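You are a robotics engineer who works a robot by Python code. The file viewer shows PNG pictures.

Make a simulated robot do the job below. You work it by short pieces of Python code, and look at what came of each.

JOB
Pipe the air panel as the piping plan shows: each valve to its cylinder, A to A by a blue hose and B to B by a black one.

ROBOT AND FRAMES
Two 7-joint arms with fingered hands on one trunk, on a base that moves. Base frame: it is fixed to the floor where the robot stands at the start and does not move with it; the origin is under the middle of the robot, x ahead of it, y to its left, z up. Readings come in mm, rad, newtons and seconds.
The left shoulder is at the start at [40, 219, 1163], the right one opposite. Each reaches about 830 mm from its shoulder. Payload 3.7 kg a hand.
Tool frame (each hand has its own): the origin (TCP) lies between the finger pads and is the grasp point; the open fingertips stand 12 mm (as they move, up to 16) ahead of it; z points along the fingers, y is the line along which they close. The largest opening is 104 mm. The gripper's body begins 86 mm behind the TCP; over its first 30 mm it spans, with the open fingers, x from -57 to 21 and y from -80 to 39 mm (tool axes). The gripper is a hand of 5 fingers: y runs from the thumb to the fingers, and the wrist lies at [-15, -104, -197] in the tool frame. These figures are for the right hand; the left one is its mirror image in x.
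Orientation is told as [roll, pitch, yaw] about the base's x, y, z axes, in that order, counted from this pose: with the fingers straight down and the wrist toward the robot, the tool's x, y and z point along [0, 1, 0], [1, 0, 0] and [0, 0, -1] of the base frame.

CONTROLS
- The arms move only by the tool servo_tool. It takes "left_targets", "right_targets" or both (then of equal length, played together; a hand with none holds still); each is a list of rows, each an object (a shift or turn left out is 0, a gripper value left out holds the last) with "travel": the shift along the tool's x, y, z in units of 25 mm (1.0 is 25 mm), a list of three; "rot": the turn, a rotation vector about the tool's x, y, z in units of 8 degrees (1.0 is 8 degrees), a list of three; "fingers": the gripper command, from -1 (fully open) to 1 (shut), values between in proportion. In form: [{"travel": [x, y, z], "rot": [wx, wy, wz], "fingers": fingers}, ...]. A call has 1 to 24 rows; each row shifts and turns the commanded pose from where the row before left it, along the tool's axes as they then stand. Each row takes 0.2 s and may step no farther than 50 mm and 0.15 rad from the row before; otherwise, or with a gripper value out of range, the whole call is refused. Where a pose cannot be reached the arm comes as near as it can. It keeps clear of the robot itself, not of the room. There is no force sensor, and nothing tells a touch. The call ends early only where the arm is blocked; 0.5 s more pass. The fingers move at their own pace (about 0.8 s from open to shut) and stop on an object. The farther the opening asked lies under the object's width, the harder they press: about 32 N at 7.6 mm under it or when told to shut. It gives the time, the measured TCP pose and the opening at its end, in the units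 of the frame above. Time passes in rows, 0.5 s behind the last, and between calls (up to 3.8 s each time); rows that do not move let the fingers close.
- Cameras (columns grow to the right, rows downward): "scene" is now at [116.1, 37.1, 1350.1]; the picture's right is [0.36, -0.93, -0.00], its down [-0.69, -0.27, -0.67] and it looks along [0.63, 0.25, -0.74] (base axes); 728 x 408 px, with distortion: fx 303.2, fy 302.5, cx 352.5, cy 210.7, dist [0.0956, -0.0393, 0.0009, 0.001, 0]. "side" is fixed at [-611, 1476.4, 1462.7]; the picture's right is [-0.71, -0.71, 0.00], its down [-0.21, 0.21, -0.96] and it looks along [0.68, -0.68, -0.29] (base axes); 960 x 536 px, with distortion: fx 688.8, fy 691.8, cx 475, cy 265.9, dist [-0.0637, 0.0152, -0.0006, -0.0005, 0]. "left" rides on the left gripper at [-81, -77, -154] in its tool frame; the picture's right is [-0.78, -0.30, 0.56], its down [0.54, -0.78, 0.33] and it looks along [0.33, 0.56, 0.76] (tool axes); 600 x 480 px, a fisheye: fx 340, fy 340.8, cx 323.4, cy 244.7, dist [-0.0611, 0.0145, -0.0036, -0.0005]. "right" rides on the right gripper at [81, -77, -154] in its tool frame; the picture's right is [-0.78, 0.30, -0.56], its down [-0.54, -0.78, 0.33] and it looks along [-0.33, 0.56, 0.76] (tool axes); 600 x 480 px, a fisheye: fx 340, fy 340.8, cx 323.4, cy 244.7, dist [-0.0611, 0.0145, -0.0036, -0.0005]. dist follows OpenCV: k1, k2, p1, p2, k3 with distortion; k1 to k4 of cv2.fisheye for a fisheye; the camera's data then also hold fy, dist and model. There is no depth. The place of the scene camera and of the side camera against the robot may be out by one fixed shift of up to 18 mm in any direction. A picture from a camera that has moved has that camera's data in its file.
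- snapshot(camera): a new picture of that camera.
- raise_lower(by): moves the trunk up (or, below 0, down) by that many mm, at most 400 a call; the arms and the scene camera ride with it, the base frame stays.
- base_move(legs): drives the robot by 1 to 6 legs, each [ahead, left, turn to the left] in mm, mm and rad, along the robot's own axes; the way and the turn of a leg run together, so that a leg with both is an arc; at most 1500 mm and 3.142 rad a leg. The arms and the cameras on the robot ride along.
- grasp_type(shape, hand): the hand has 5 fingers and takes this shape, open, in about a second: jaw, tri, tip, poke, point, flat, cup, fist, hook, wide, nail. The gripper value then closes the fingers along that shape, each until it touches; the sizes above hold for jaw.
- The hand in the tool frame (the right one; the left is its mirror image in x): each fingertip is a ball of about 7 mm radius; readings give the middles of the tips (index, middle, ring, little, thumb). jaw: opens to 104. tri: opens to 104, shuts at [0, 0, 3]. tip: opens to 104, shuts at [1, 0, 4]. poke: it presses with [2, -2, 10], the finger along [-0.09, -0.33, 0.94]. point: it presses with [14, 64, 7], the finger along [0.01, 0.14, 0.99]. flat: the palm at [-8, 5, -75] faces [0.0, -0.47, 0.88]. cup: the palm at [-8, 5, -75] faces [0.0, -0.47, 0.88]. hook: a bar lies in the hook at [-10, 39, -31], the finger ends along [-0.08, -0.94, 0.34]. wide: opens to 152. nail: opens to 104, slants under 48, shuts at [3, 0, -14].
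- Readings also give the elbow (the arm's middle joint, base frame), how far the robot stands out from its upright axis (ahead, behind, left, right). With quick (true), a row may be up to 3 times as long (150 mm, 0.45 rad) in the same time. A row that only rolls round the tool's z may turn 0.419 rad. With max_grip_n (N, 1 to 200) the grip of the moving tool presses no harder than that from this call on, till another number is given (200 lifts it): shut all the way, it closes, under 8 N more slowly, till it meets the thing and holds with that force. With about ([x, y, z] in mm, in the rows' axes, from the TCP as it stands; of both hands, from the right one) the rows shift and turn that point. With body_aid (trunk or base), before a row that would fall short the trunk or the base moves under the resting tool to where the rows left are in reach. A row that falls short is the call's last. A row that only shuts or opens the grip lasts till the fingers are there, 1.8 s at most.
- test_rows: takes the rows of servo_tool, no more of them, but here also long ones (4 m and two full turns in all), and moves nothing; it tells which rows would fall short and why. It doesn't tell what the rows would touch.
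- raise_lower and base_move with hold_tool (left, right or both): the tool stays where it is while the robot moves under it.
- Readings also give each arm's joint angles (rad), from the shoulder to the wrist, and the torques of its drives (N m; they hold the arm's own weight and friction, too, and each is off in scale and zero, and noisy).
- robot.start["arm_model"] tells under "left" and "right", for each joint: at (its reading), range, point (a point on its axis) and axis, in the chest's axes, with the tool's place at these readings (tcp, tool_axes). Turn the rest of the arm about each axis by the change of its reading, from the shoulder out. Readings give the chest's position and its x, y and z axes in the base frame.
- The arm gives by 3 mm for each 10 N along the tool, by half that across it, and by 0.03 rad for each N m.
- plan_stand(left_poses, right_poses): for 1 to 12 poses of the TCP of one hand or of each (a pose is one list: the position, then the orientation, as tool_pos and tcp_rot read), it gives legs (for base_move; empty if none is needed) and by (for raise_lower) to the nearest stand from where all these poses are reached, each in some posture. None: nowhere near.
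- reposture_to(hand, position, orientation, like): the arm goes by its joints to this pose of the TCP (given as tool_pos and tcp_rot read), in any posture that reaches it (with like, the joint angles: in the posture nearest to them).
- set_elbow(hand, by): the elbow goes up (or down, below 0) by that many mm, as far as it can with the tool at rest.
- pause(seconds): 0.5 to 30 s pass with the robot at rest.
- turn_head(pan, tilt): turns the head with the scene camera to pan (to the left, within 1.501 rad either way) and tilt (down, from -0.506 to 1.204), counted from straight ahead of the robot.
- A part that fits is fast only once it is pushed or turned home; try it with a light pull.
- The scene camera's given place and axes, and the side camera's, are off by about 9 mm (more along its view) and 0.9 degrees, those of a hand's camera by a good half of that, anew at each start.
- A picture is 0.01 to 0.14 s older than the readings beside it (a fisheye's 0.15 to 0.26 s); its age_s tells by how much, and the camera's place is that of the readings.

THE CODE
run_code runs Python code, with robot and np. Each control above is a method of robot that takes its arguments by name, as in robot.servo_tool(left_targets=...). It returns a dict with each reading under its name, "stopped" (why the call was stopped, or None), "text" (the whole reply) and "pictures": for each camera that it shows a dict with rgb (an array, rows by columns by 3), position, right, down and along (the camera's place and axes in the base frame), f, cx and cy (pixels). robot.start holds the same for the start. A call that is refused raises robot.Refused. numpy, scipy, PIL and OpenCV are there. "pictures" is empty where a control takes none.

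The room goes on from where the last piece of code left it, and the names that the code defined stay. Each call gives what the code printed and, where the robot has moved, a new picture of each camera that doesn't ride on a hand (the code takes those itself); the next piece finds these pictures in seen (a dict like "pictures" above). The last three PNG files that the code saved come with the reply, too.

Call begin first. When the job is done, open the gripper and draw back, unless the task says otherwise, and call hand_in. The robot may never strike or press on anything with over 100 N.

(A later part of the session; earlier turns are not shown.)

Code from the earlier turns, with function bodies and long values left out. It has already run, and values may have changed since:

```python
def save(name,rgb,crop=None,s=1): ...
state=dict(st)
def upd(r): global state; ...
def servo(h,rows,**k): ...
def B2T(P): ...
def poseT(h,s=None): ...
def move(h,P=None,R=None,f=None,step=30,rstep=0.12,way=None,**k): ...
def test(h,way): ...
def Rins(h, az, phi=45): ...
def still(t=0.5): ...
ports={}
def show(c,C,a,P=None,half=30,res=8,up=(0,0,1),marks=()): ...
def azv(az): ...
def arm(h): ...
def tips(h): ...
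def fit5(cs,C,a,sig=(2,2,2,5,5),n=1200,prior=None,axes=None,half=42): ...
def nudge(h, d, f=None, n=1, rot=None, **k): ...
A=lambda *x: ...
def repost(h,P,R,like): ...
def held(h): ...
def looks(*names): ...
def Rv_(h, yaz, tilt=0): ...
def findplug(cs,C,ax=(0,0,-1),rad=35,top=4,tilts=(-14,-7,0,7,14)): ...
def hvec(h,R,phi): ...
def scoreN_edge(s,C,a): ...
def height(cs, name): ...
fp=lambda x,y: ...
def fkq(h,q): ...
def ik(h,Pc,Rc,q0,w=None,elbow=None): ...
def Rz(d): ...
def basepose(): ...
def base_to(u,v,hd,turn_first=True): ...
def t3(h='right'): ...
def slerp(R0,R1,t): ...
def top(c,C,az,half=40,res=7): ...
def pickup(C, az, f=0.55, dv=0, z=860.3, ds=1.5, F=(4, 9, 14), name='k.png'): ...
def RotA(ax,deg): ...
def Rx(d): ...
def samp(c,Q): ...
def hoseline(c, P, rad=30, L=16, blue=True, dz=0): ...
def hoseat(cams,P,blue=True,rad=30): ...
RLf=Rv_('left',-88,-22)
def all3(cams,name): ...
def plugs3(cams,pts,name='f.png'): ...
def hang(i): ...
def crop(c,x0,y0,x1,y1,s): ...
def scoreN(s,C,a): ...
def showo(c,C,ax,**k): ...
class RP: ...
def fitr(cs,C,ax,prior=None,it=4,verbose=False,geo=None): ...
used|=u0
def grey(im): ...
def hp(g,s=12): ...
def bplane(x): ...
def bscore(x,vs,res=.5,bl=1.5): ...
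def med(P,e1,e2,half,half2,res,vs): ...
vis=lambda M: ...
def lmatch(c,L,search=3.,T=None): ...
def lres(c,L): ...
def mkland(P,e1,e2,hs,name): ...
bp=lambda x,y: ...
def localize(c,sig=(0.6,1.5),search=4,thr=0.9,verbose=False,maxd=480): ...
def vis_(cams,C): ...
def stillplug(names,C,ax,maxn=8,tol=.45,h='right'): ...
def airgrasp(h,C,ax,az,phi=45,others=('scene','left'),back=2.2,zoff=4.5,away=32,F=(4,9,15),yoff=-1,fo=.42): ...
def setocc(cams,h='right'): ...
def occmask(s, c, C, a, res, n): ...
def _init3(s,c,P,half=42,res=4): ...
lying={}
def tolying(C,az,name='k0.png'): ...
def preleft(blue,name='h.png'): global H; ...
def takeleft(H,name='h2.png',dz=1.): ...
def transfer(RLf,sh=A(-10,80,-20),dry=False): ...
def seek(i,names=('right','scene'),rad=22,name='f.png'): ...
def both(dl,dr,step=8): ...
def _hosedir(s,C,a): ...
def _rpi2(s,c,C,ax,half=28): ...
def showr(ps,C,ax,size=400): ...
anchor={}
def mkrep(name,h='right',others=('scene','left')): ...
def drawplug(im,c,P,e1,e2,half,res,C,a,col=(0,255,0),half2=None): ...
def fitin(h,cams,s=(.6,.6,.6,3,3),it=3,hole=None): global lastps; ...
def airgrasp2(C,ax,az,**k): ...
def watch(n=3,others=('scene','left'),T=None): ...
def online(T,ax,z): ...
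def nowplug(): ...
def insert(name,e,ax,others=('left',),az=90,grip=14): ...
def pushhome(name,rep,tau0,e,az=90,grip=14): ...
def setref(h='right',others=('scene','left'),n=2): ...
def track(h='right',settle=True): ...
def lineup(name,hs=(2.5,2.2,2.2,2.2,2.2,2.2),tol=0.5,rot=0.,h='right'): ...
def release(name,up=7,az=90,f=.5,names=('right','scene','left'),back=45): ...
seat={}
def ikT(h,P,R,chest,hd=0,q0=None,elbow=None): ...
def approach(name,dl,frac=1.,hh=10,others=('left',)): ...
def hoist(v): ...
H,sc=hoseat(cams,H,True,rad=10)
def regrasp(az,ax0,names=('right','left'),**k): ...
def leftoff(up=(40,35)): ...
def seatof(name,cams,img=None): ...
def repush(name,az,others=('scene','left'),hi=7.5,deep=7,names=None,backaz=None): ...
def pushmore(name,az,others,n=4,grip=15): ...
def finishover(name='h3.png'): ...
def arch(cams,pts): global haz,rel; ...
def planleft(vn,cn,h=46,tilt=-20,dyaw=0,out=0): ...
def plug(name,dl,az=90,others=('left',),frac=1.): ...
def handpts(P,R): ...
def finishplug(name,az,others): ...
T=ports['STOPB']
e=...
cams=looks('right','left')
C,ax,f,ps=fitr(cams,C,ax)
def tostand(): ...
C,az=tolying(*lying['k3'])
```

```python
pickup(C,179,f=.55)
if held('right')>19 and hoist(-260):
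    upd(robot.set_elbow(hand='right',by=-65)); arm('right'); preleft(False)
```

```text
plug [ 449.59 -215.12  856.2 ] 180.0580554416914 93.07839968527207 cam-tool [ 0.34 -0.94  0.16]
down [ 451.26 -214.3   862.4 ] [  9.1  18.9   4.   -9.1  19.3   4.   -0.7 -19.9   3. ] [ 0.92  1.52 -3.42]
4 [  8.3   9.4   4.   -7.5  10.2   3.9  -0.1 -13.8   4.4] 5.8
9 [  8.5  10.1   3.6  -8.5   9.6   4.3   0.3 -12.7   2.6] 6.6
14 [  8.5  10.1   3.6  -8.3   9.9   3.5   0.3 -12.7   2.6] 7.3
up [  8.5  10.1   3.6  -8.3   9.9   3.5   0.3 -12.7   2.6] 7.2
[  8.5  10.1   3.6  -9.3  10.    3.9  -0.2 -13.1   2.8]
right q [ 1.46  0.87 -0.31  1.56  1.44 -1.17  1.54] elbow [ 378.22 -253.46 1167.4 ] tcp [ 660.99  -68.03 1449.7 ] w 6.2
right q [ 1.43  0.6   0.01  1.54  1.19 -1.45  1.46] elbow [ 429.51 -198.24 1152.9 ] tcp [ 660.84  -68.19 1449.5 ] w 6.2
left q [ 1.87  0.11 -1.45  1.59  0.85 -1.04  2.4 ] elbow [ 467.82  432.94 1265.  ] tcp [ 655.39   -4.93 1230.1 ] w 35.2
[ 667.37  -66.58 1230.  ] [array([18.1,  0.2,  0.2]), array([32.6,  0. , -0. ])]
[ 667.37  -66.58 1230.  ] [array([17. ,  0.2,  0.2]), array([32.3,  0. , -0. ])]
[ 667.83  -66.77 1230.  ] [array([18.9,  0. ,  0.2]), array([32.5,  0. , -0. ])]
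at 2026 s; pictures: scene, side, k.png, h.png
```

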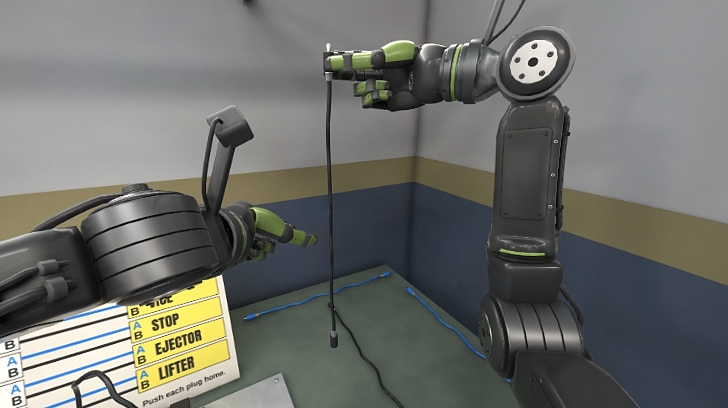

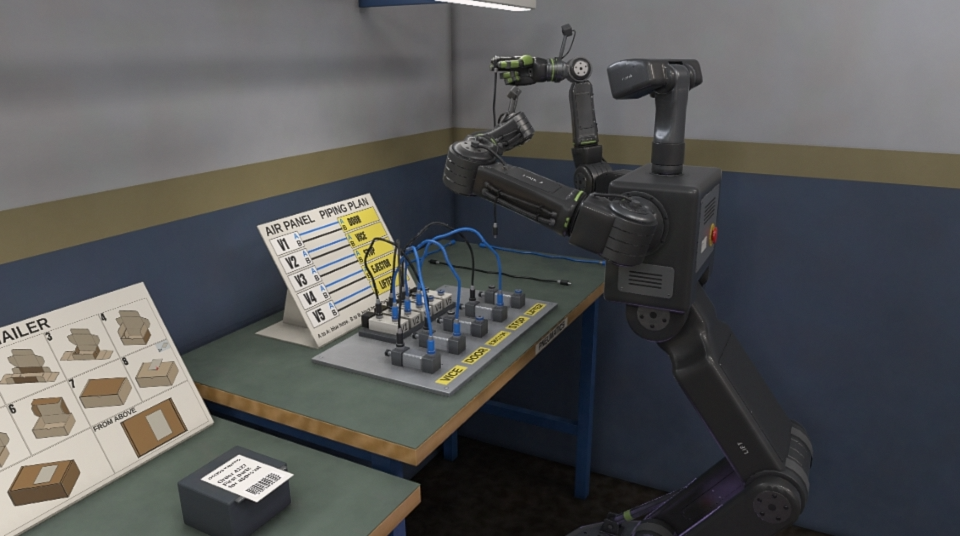

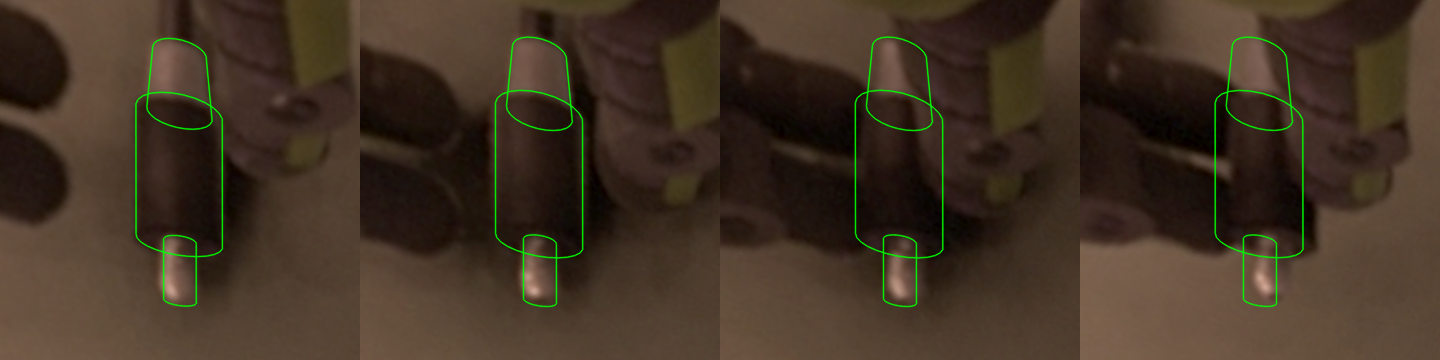

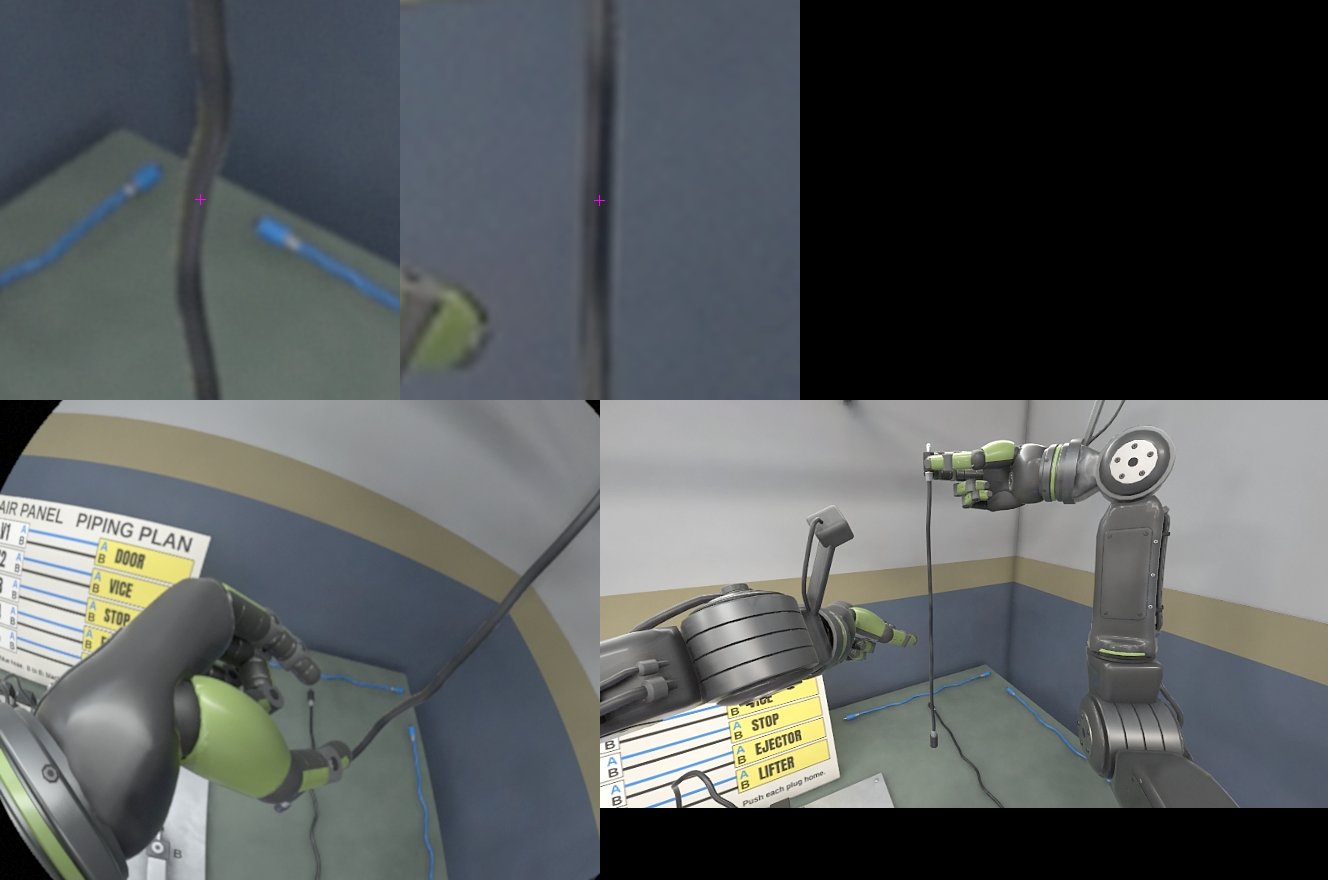

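```python
takeleft(H+A(0,.5,0)); okd=transfer(RLf,dry=True); print(okd)
```

```text
[-1.6  5.   4.1 -1.1 -8.2  3.9] 0.0
left q [ 1.92 -0.08 -1.52  1.35  0.88 -0.96  2.42] elbow [ 461.84  372.34 1273.7 ] tcp [ 666.89  -65.86 1229.2 ] w 0.0
every row is in reach
every row is in reach
True
at 2034 s; pictures: scene, side, h2.png
```

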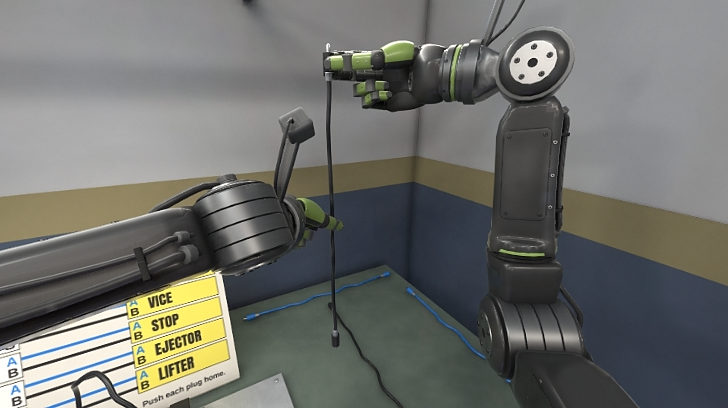

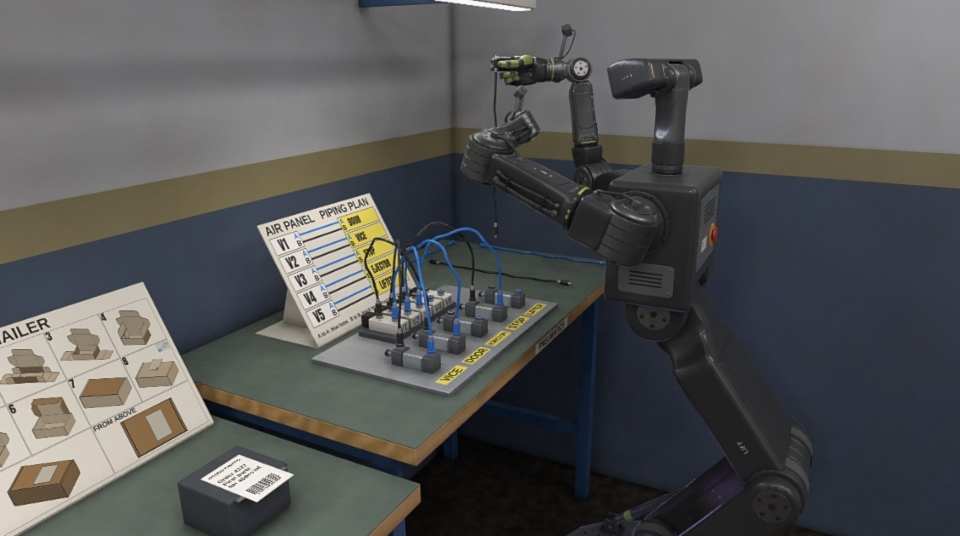

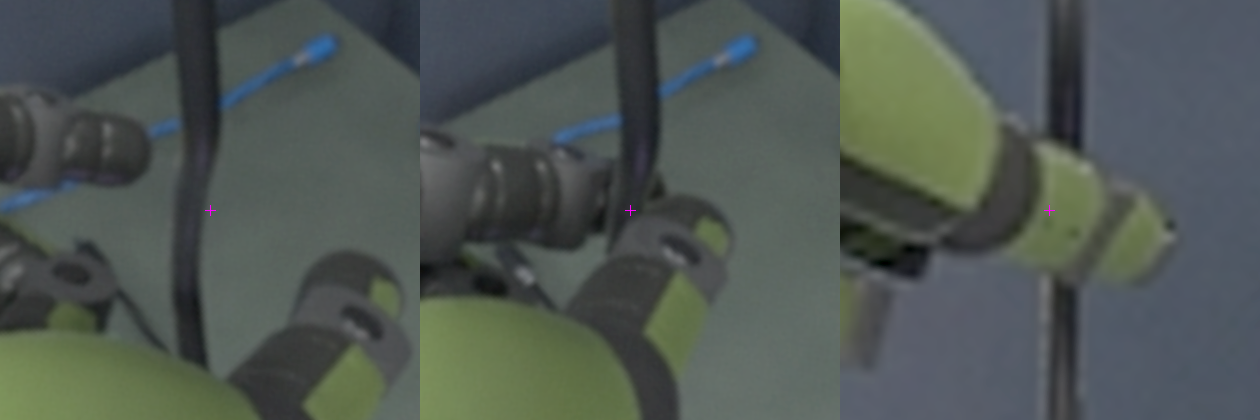

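```python
cams=finishover(); print(tips('left')[0].ravel())
```

```text
[  8.1   8.9   4.5  -9.3  10.    3.9  -0.2 -13.1   2.8]
left q [ 1.82 -0.05 -1.28  0.79  2.19 -1.11 -0.69] elbow [ 473.16  382.68 1248.  ] tcp [ 658.15   15.35 1207.6 ] w 0.0
right q [ 0.29 -0.01  0.39  1.85  2.57 -1.48 -1.05] elbow [278.29 -25.9  869.1 ] tcp [ 469.98   15.89 1160.9 ] w 6.3
right q [-0.06  0.66  0.55  2.07  2.24 -0.77 -0.25] elbow [ 171.93 -223.64  927.5 ] tcp [ 539.25  -91.04 1157.9 ] w 29.6
right q [-0.36  1.88  0.29  1.85  2.41 -0.55  0.3 ] elbow [ 224.11 -320.42 1253.9 ] tcp [ 612.07  -91.24 1081.7 ] w 29.6
right q [-1.01  1.71  1.12  1.85  2.06 -0.74  0.55] elbow [ 223.01 -332.22 1185.2 ] tcp [ 611.86  -91.59 1083.1 ] w 29.6
[-1.5  4.6  3.8 -1.6 -8.5  2.9]
at 2055 s; pictures: scene, side, h3.png
```

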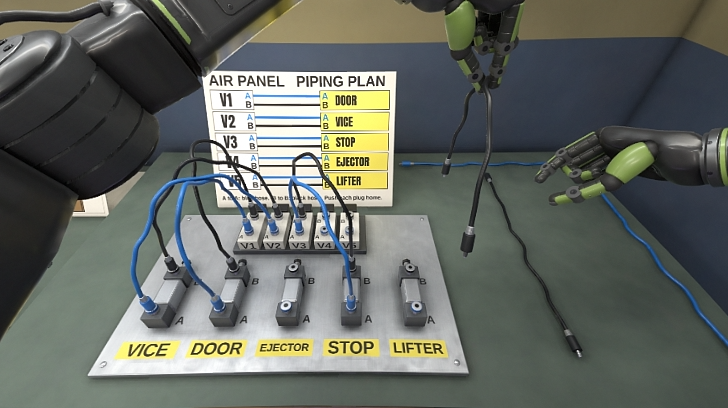

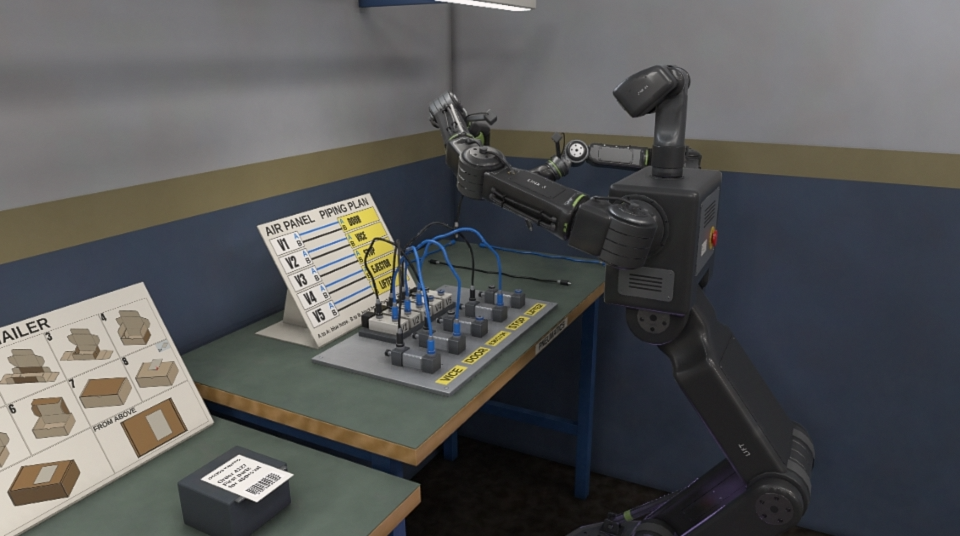

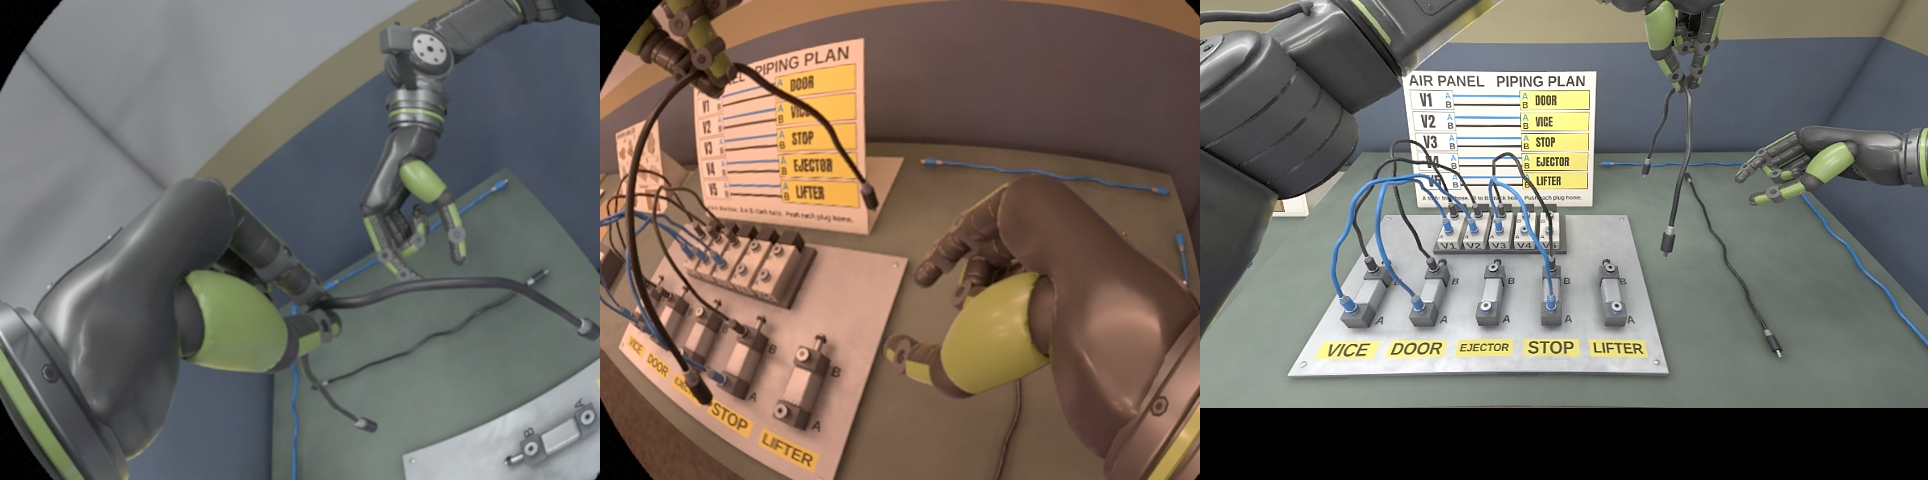

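```python
arch(cams,[[(588,331),(101,391),(468,242)],[(368,425),(270,198),(446,169)]])
Pt,Rt=planleft('V4B','EJECTORB',out=5)
PL,RL=poseT('left'); save('z.png',np.hstack([show(c,None,None,P=PL,half=35,res=7,marks=[PL]) for c in cams]))
```

```text
[ 518.75   40.49 1069.33] [-0.42  0.07 -0.91] [73, 129, 160] rel left [-138.71   24.3  -140.17] 198.69433827631593
[ 745.78    6.38 1018.9 ] [-0.04  0.   -1.  ] [77, 124, 119] rel left [  88.32   -9.8  -190.6 ] 210.29395795988214
span 235.05112548067493 hose az minus left yaw 79.3313930269521
yaw -100.20586704979435 left [ 653.98  258.6  1147.95] far [739.52 235.59 957.22] [-0.03  0.04 -1.  ] near [ 524.6   315.81 1008.43] [-0.39  0.18 -0.9 ] port [604.03 287.26 903.15] mid [669.44 262.31 907.18]
at 2055 s; pictures: f.png, z.png
```

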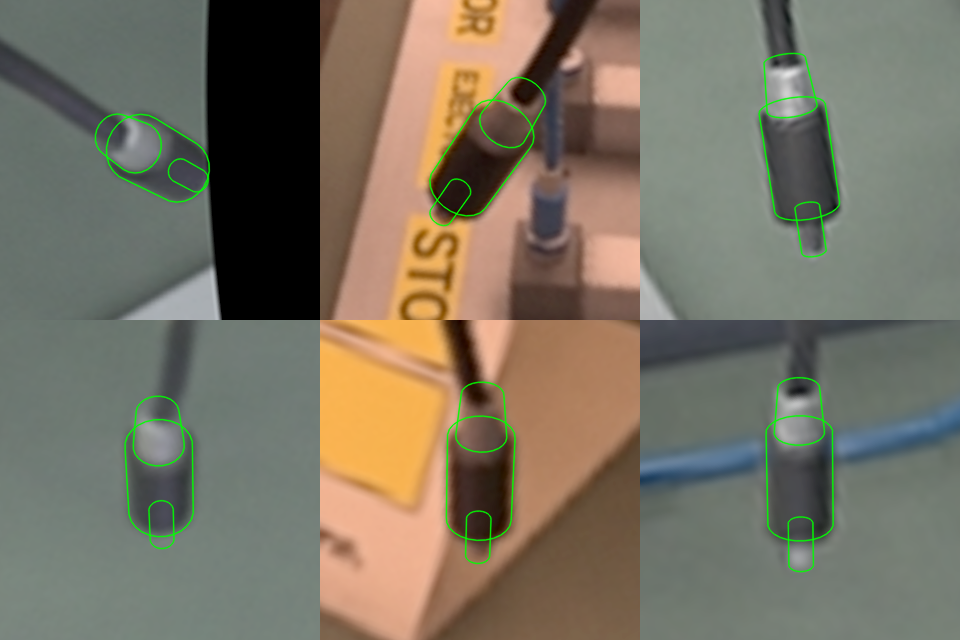

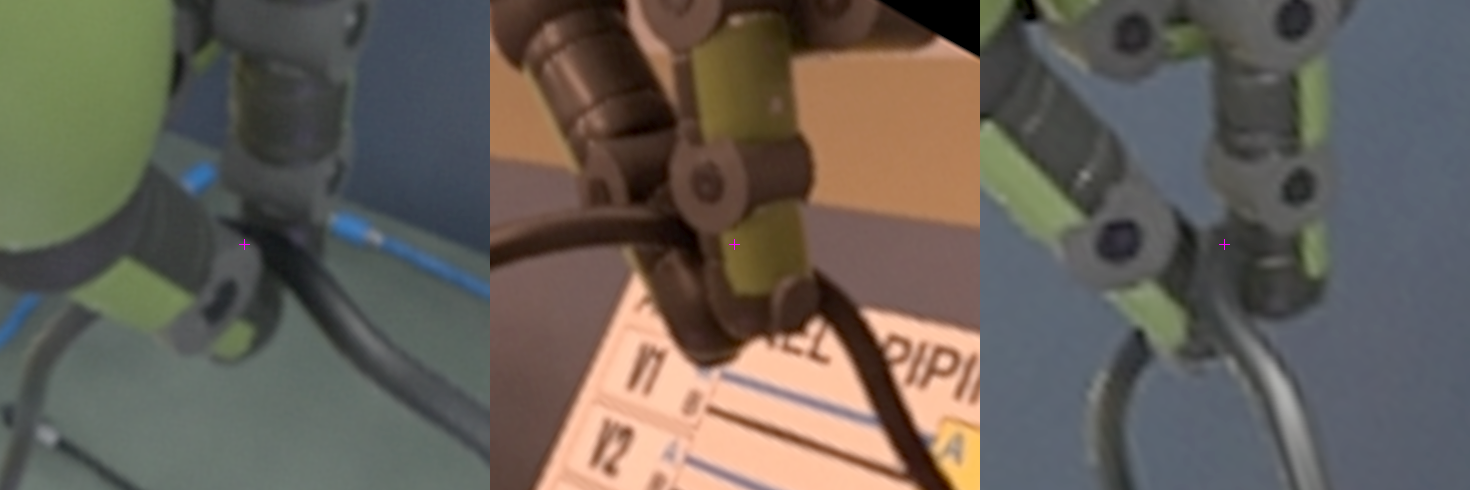

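```python
move('left',way=[(A(645,100,1255),Rv_('left',-92,-20)),(A(Pt[0],Pt[1],1255),Rt)],step=13,rstep=.05); arm('left')
def fixright(Pq=A(560,-60,1100),azq=80):
    q=state['right_joint angles']
    if q[1]<1.45 and q[5]<0: return
    Rq=Rins('right',azq,45); ch,hd=basepose()
    q,e,el=ikT('right',Pq,Rq,ch,hd,q0=[0.3,1.0,0.1,1.9,1.5,-1.2,0.8]); print(q,e,el)
    repost('right',Pq,Rq,q); arm('right')
    if B2T(state['right_elbow'])[2]>1080: upd(robot.set_elbow(hand='right',by=float(1040-B2T(state['right_elbow'])[2]))); arm('right')
fixright()
cams=looks('right','scene','left'); all3(cams,'a.png')
```

```text
left q [ 1.83  0.35 -1.13  0.79  2.33 -1.67 -0.98] elbow [ 460.57  514.21 1257.  ] tcp [ 655.59  260.09 1253.2 ] w 0.0
[ 0.16  1.42  0.14  2.19  1.58 -0.94  1.09] 0.0 [ 195.72 -335.42 1131.19]
right q [ 0.16  1.42  0.16  2.19  1.58 -0.95  1.09] elbow [ 194.42 -333.41 1128.6 ] tcp [ 560.05  -59.23 1099.9 ] w 28.9
right q [ 0.35  1.09  0.19  2.19  1.44 -1.31  1.07] elbow [ 236.64 -304.07 1041.8 ] tcp [ 558.94  -59.1  1100.5 ] w 28.9
at 2065 s; pictures: scene, side, a.png
```

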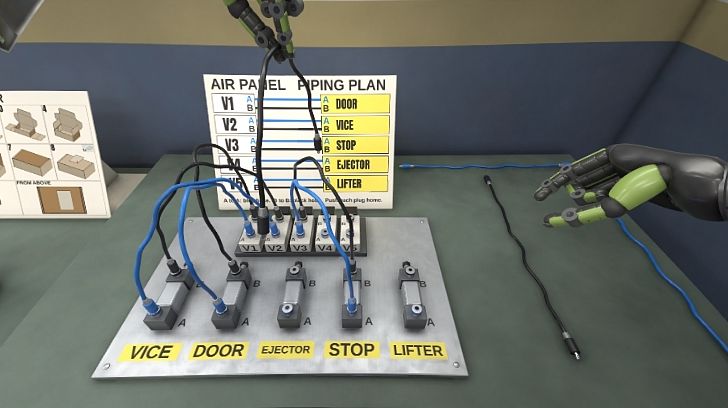

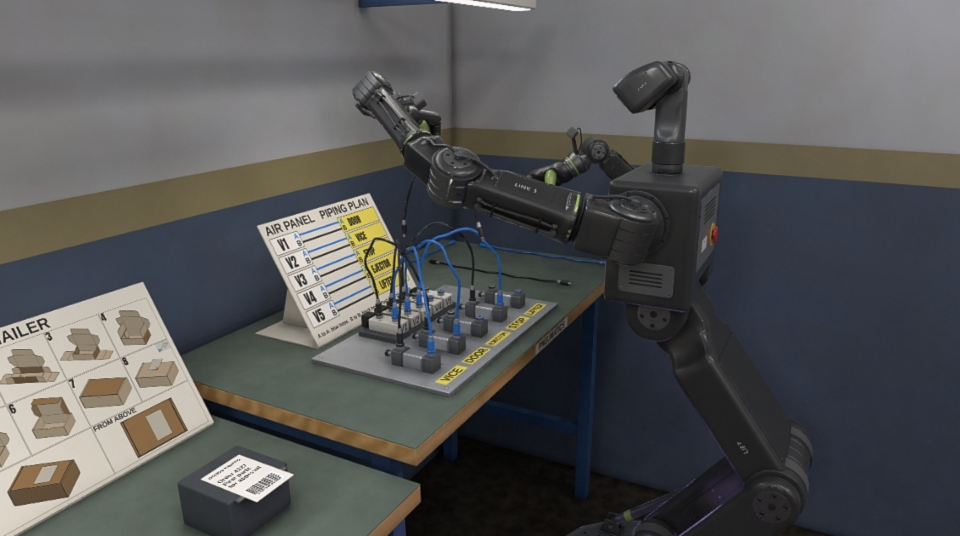

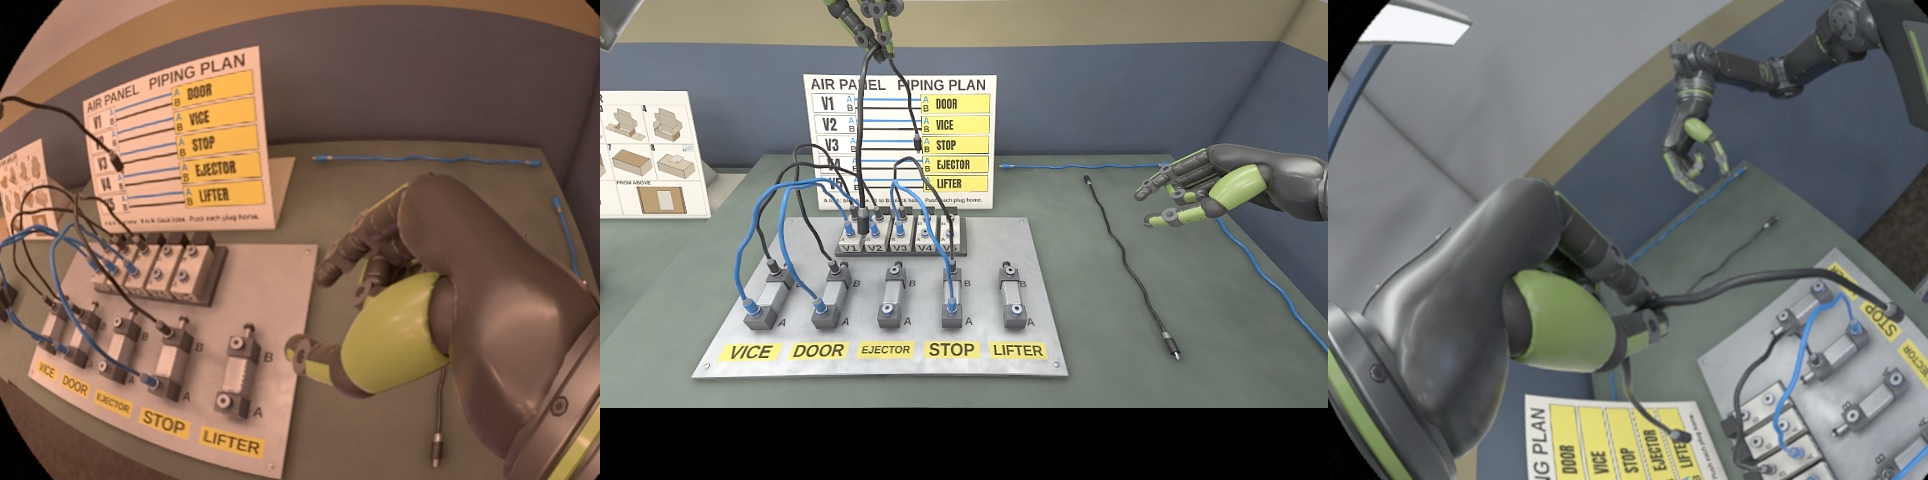

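```python
move('left',Pt,Rt,step=10); arm('left')
az=108; T=ports['V4B']
way=[(A(690,30,1040),Rins('right',100,45)),(T+A(0,0,75)-85*azv(az),Rins('right',az,45))]
s=test('right',way+[(T+A(0,0,50)-30*azv(az),Rins('right',az,45)),(T+A(0,0,12),Rins('right',az,45))]); print(s.split('\n')[0])
if s.startswith('every'):
    move('right',way=way,step=25); arm('right'); still(1)
    C,ax=seek(1,names=('right','scene','left'),rad=12)
```

```text
left q [ 1.63  0.49 -1.19  1.09  2.31 -1.46 -1.04] elbow [ 458.45  551.77 1195.1 ] tcp [ 656.06  258.9  1147.3 ] w 0.0
every row is in reach
miss right [ 2.09  2.41 -0.18] 0.1
right q [ 1.03  0.31 -0.56  1.12  1.31 -1.18  0.31] elbow [ 439.32 -103.88 1025.5 ] tcp [759.03 154.12 986.4 ] w 28.9
expected [741.27 235.02 957.5 ] [-0.03  0.03 -1.  ] found [755.29 244.6  968.65] [-0.06  0.02 -1.  ] [97, 134, 29]
[755.76 245.25 967.35] [ 0.    0.01 -1.  ] [0.38, 1.3, 0.51]
at 2073 s; pictures: scene, side, e_f.png, f.png
```

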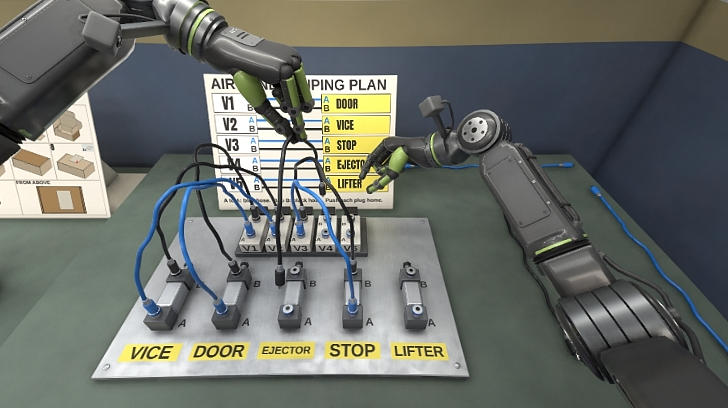

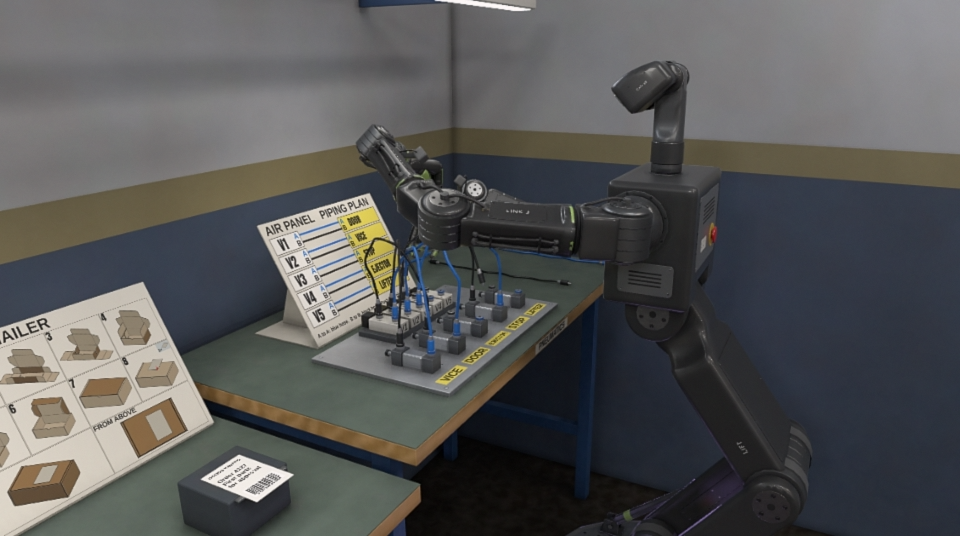

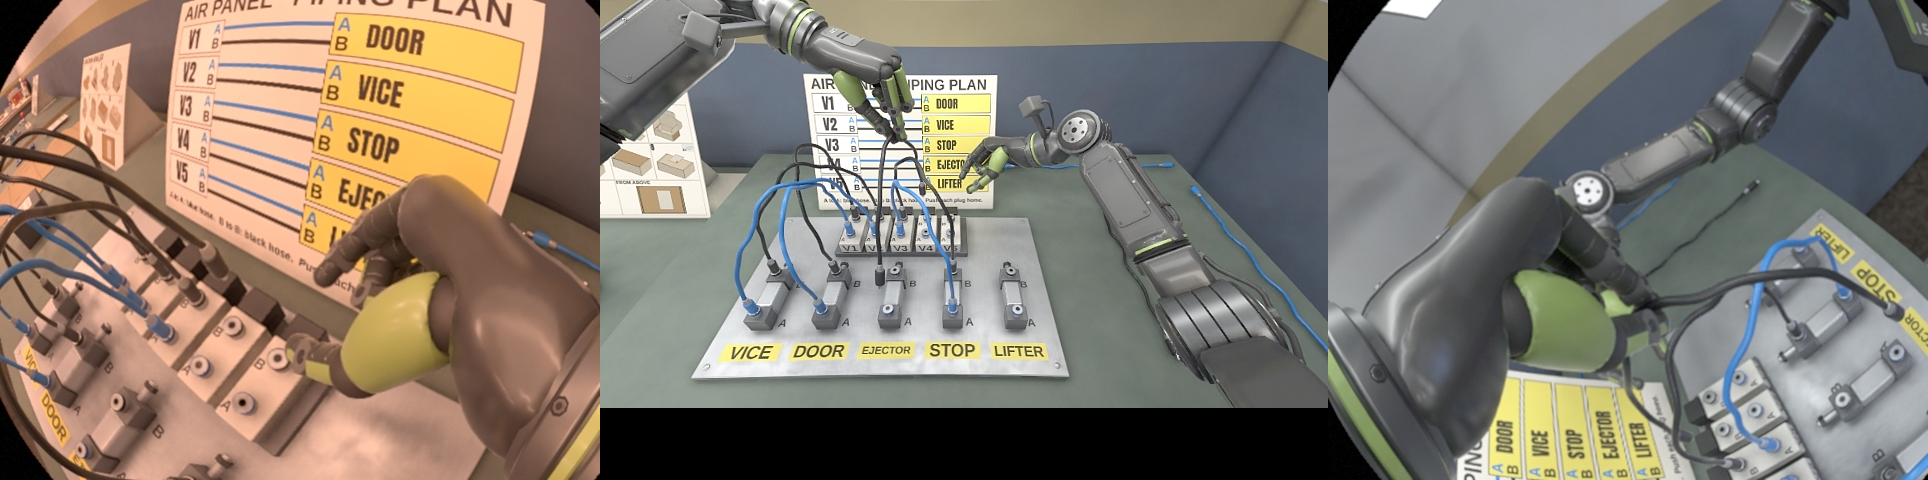

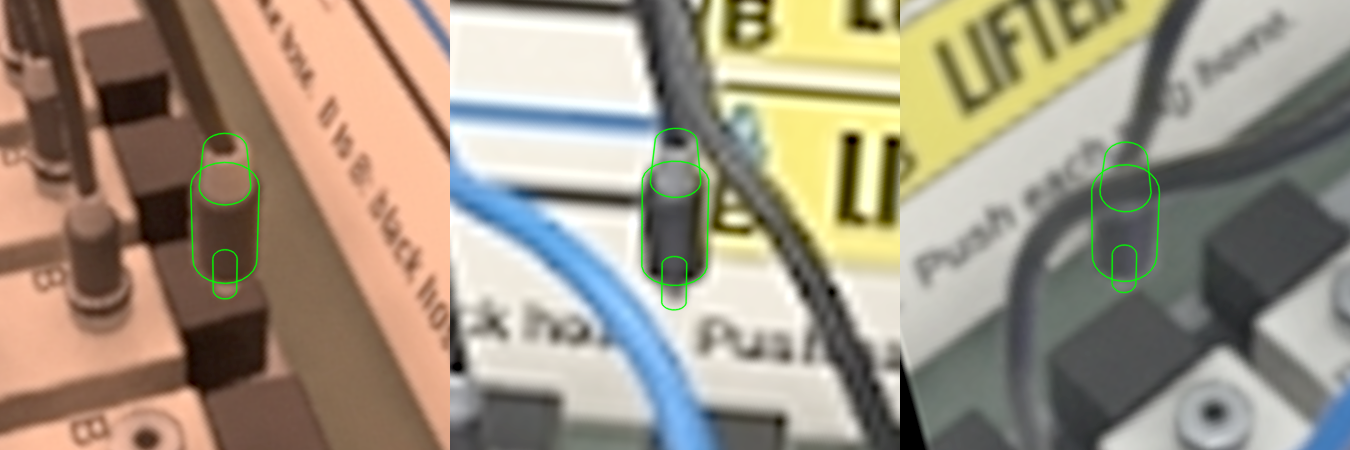

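```python
nudge('left',A(-15,-7,-11),n=4); still(1.5)
cams=looks('right','scene','left'); cs=cams[:2]; setocc(cams); C,ax,f=findplug(cs,C+A(-15,-7,-11),ax,rad=7); C,ax,f,ps=fitr(cs,C,ax); print(C,ax,f); ax0=ax.copy()
save('f.png',np.hstack([show(c,C,ax,half=32,res=5) for c in cams]))
```

```text
[741.61 236.86 956.2 ] [ 0.02 -0.   -1.  ] [0.61, 1.07]
at 2077 s; pictures: scene, side, f.png
```

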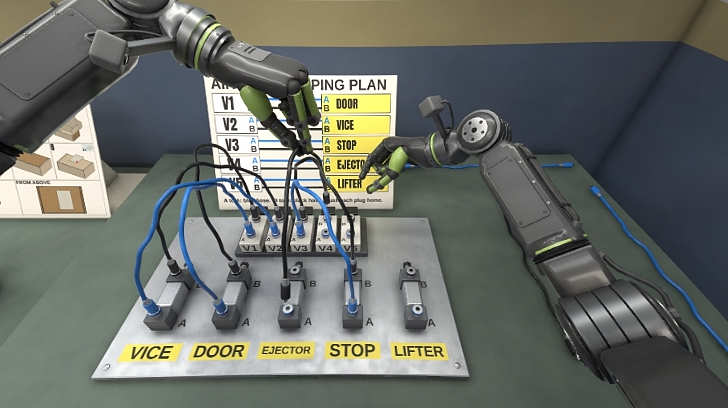

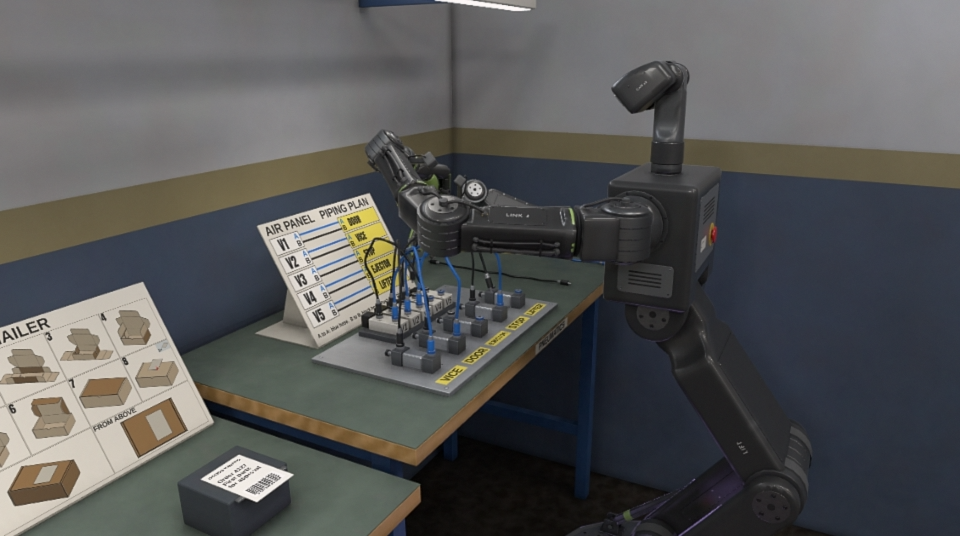

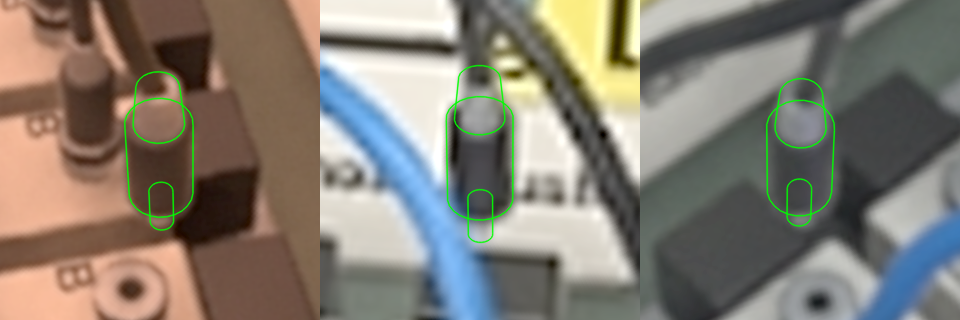

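```python
ok=airgrasp2(C,ax,az,others=('scene','left'),zoff=4.8,back=2.8,F=(4,8,10)); print(ok); arm('right'); print(poseT('left')[0])
if ok: C,ax=approach('V4B',A(12,4,-22),1,others=('left',)); print(tips('right')[0].ravel())
```

```text
near [740.91 236.52 956.03] (array([22.66, -4.9 , 28.14]), 45.5, -0.6) [0.44, 0.98, 0.37]
in [740.94 236.62 955.99] (array([-2.92, -2.17,  7.12]), 45.4, 0.0) [0.45, 0.97, 0.4]
F 4 [  1.   10.2   4.2  -0.5 -14.4   3. ] 7.9
F 8 [  1.   10.2   4.2  -0.6 -13.8   2.8] 6.4
F 10 [  1.   10.2   4.2  -0.6 -13.8   2.8] 6.3
held [array([-1.79, -1.31,  7.62]), 50.8, 5.2] [0.48, 1.44, 0.34]
anchor 4.344054804986526
True
right q [ 0.98  0.2  -0.64  1.19  1.16 -1.08  0.44] elbow [ 437.32  -70.75 1007.8 ] tcp [743.18 234.67 963.4 ] w 6.4
[ 639.48  250.16 1137.1 ]
ref 2086.6 [-0.03 -0.03 -1.  ] [array([-1.79, -1.24,  7.39]), 51.6, 3.1] [0.49, 0.42] [ 2.38 -1.52  4.09] -5.3
ref 2087.7 [-0.09 -0.05 -0.99] [array([-0.94, -1.25,  7.65]), 51.6, -1.0] [0.7, 0.43] [ 3.24 -1.15  4.34] -5.3
[  2.7  10.4   4.1   2.5 -14.2   3.1]
at 2088 s; pictures: scene, side, g.png, r.png
```

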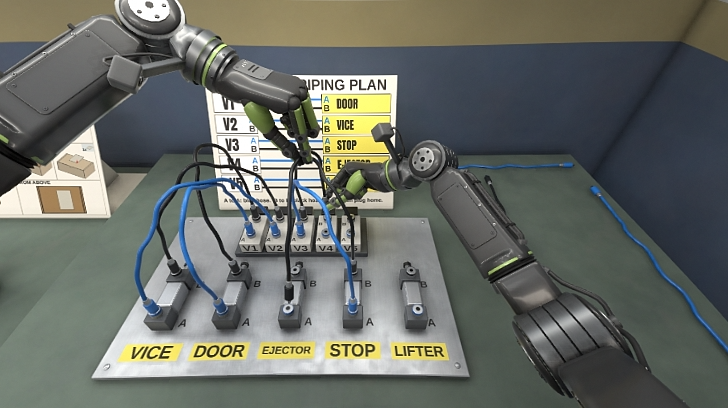

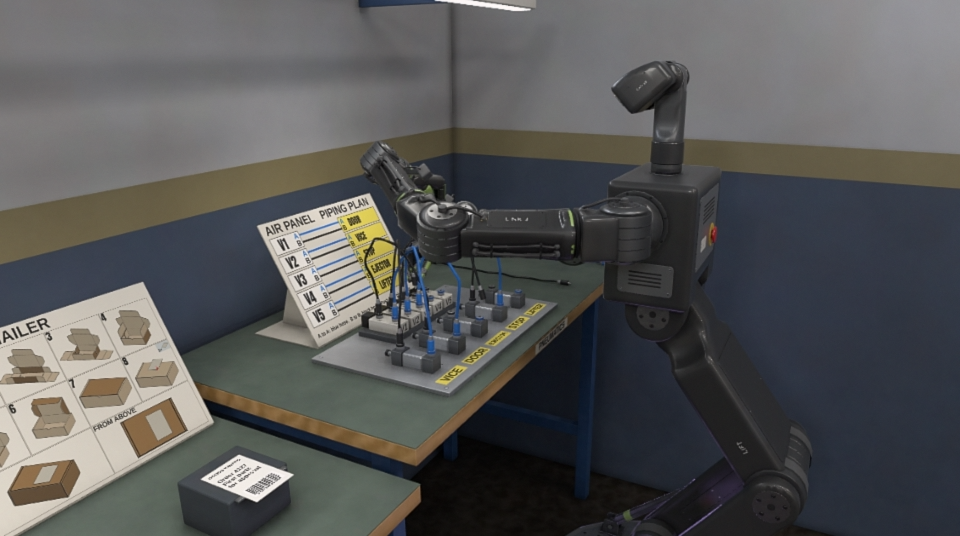

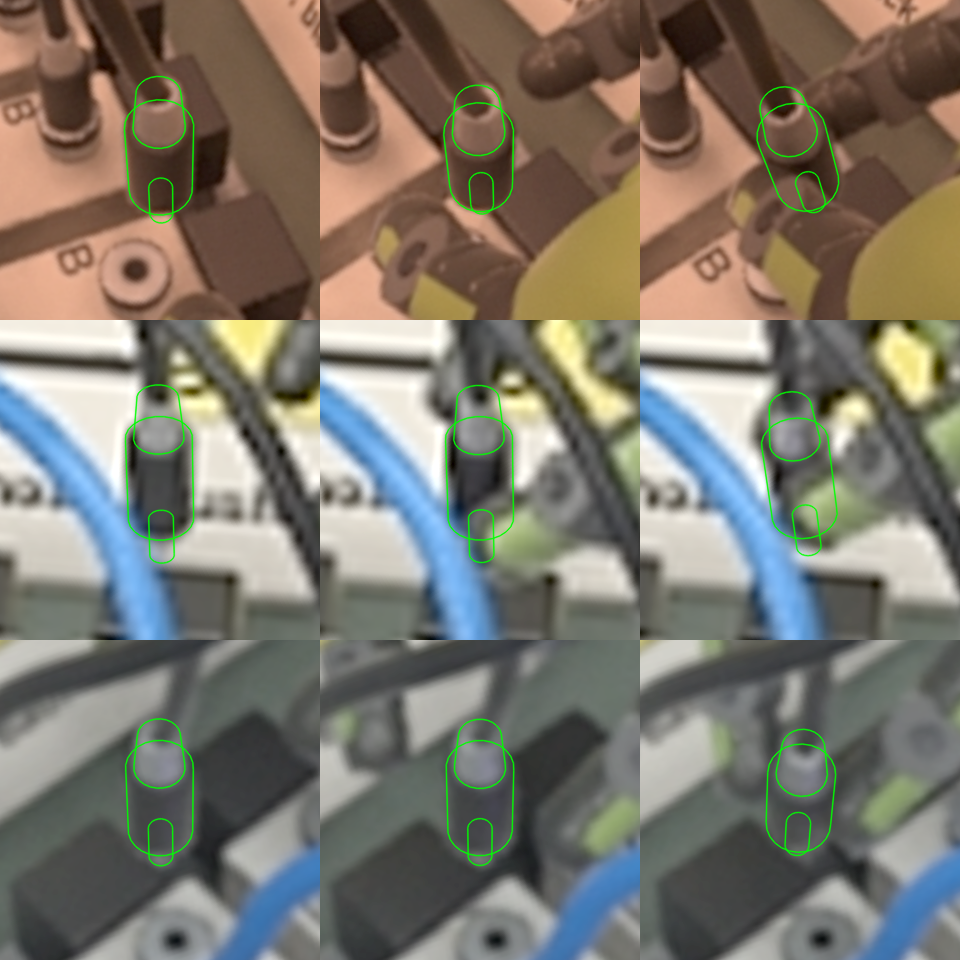

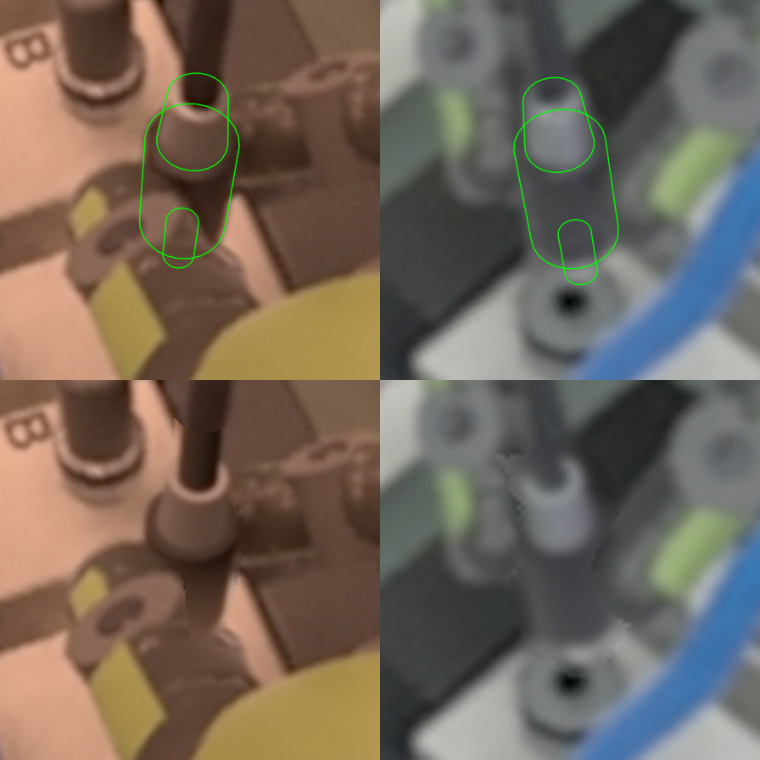

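```python
anchor['right']=None; setref(others=('left',)); print(finishplug('V4B',az,('left',)))
```

```text
ref 2088.3 [-0.11 -0.04 -0.99] [array([-0.68, -1.33,  7.29]), 50.8, -1.5] [0.6, 0.36] [ 3.08 -1.2   4.22] -4.9
ref 2088.9 [-0.09 -0.04 -0.99] [array([-1.04, -1.3 ,  7.32]), 51.2, -0.8] [0.5, 0.37] [ 2.74 -1.23  4.28] -4.9
start [-0.09 -0.04 -1.  ] [array([-0.91, -1.25,  7.28]), 51.0, -0.6] [0.52] [-2.51  0.57 12.52]
2090.3 [-0.07 -0.03 -1.  ] [51.3, 0.7] [0.38] off line [ 0.7  -0.08  2.97]
2091.2 [-0.07 -0.04 -1.  ] [51.7, 0.4] [0.47] off line [-0.12 -0.73  2.71]
2092.0 [-0.06 -0.04 -1.  ] [51.6, 1.0] [0.39] off line [ 0.48 -0.15  2.37]
a by hand [ 0.51  0.18 -2.33] seen [ 0.06 -0.12 -2.02] ax [-0.07 -0.04 -1.  ] [array([-0.8 , -1.43,  7.03]), 52.0, 0.4] F [-0.55 -1.14 -2.44] [  3.5   8.8   3.6   2.  -13.5   2.6]
p0 by hand [-0.16 -1.43 -4.47] seen [-0.12 -0.02 -4.26] ax [-0.09  0.03 -1.  ] [array([-0.59, -0.95,  6.87]), 48.1, 0.3] F [-1.83 -1.32 -7.92] [  1.2   9.1   4.7   2.  -12.1   3.5]
p1 by hand [-0.88  0.23 -6.31] seen [-0.05  0.22 -5.61] ax [-0.02  0.05 -1.  ] [array([-0.27, -1.56,  6.17]), 47.9, 4.1] F [ -1.04  -0.11 -12.45] [  2.2   8.7   4.3   0.9 -12.3   3.2]
p2 by hand [ -0.43   1.2  -10.24] seen [-0.26  0.02 -9.78] ax [-0.02 -0.   -1.  ] [array([ 0.06, -1.56,  5.8 ]), 51.0, 3.4] F [ -1.78  -0.78 -14.11] [  2.2   8.7   4.3   0.9 -12.3   3.2]
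p3 by hand [ -0.13  -0.02 -12.14] seen [ -0.33  -0.1  -10.4 ] ax [-0.02 -0.01 -1.  ] [array([ 1.55, -1.7 ,  4.89]), 51.7, 2.8] F [ -2.07  -2.31 -16.68] [  2.2   8.7   4.3   0.9 -12.3   3.2]
True
at 2101 s; pictures: scene, side, r.png, l.png, p.png
```

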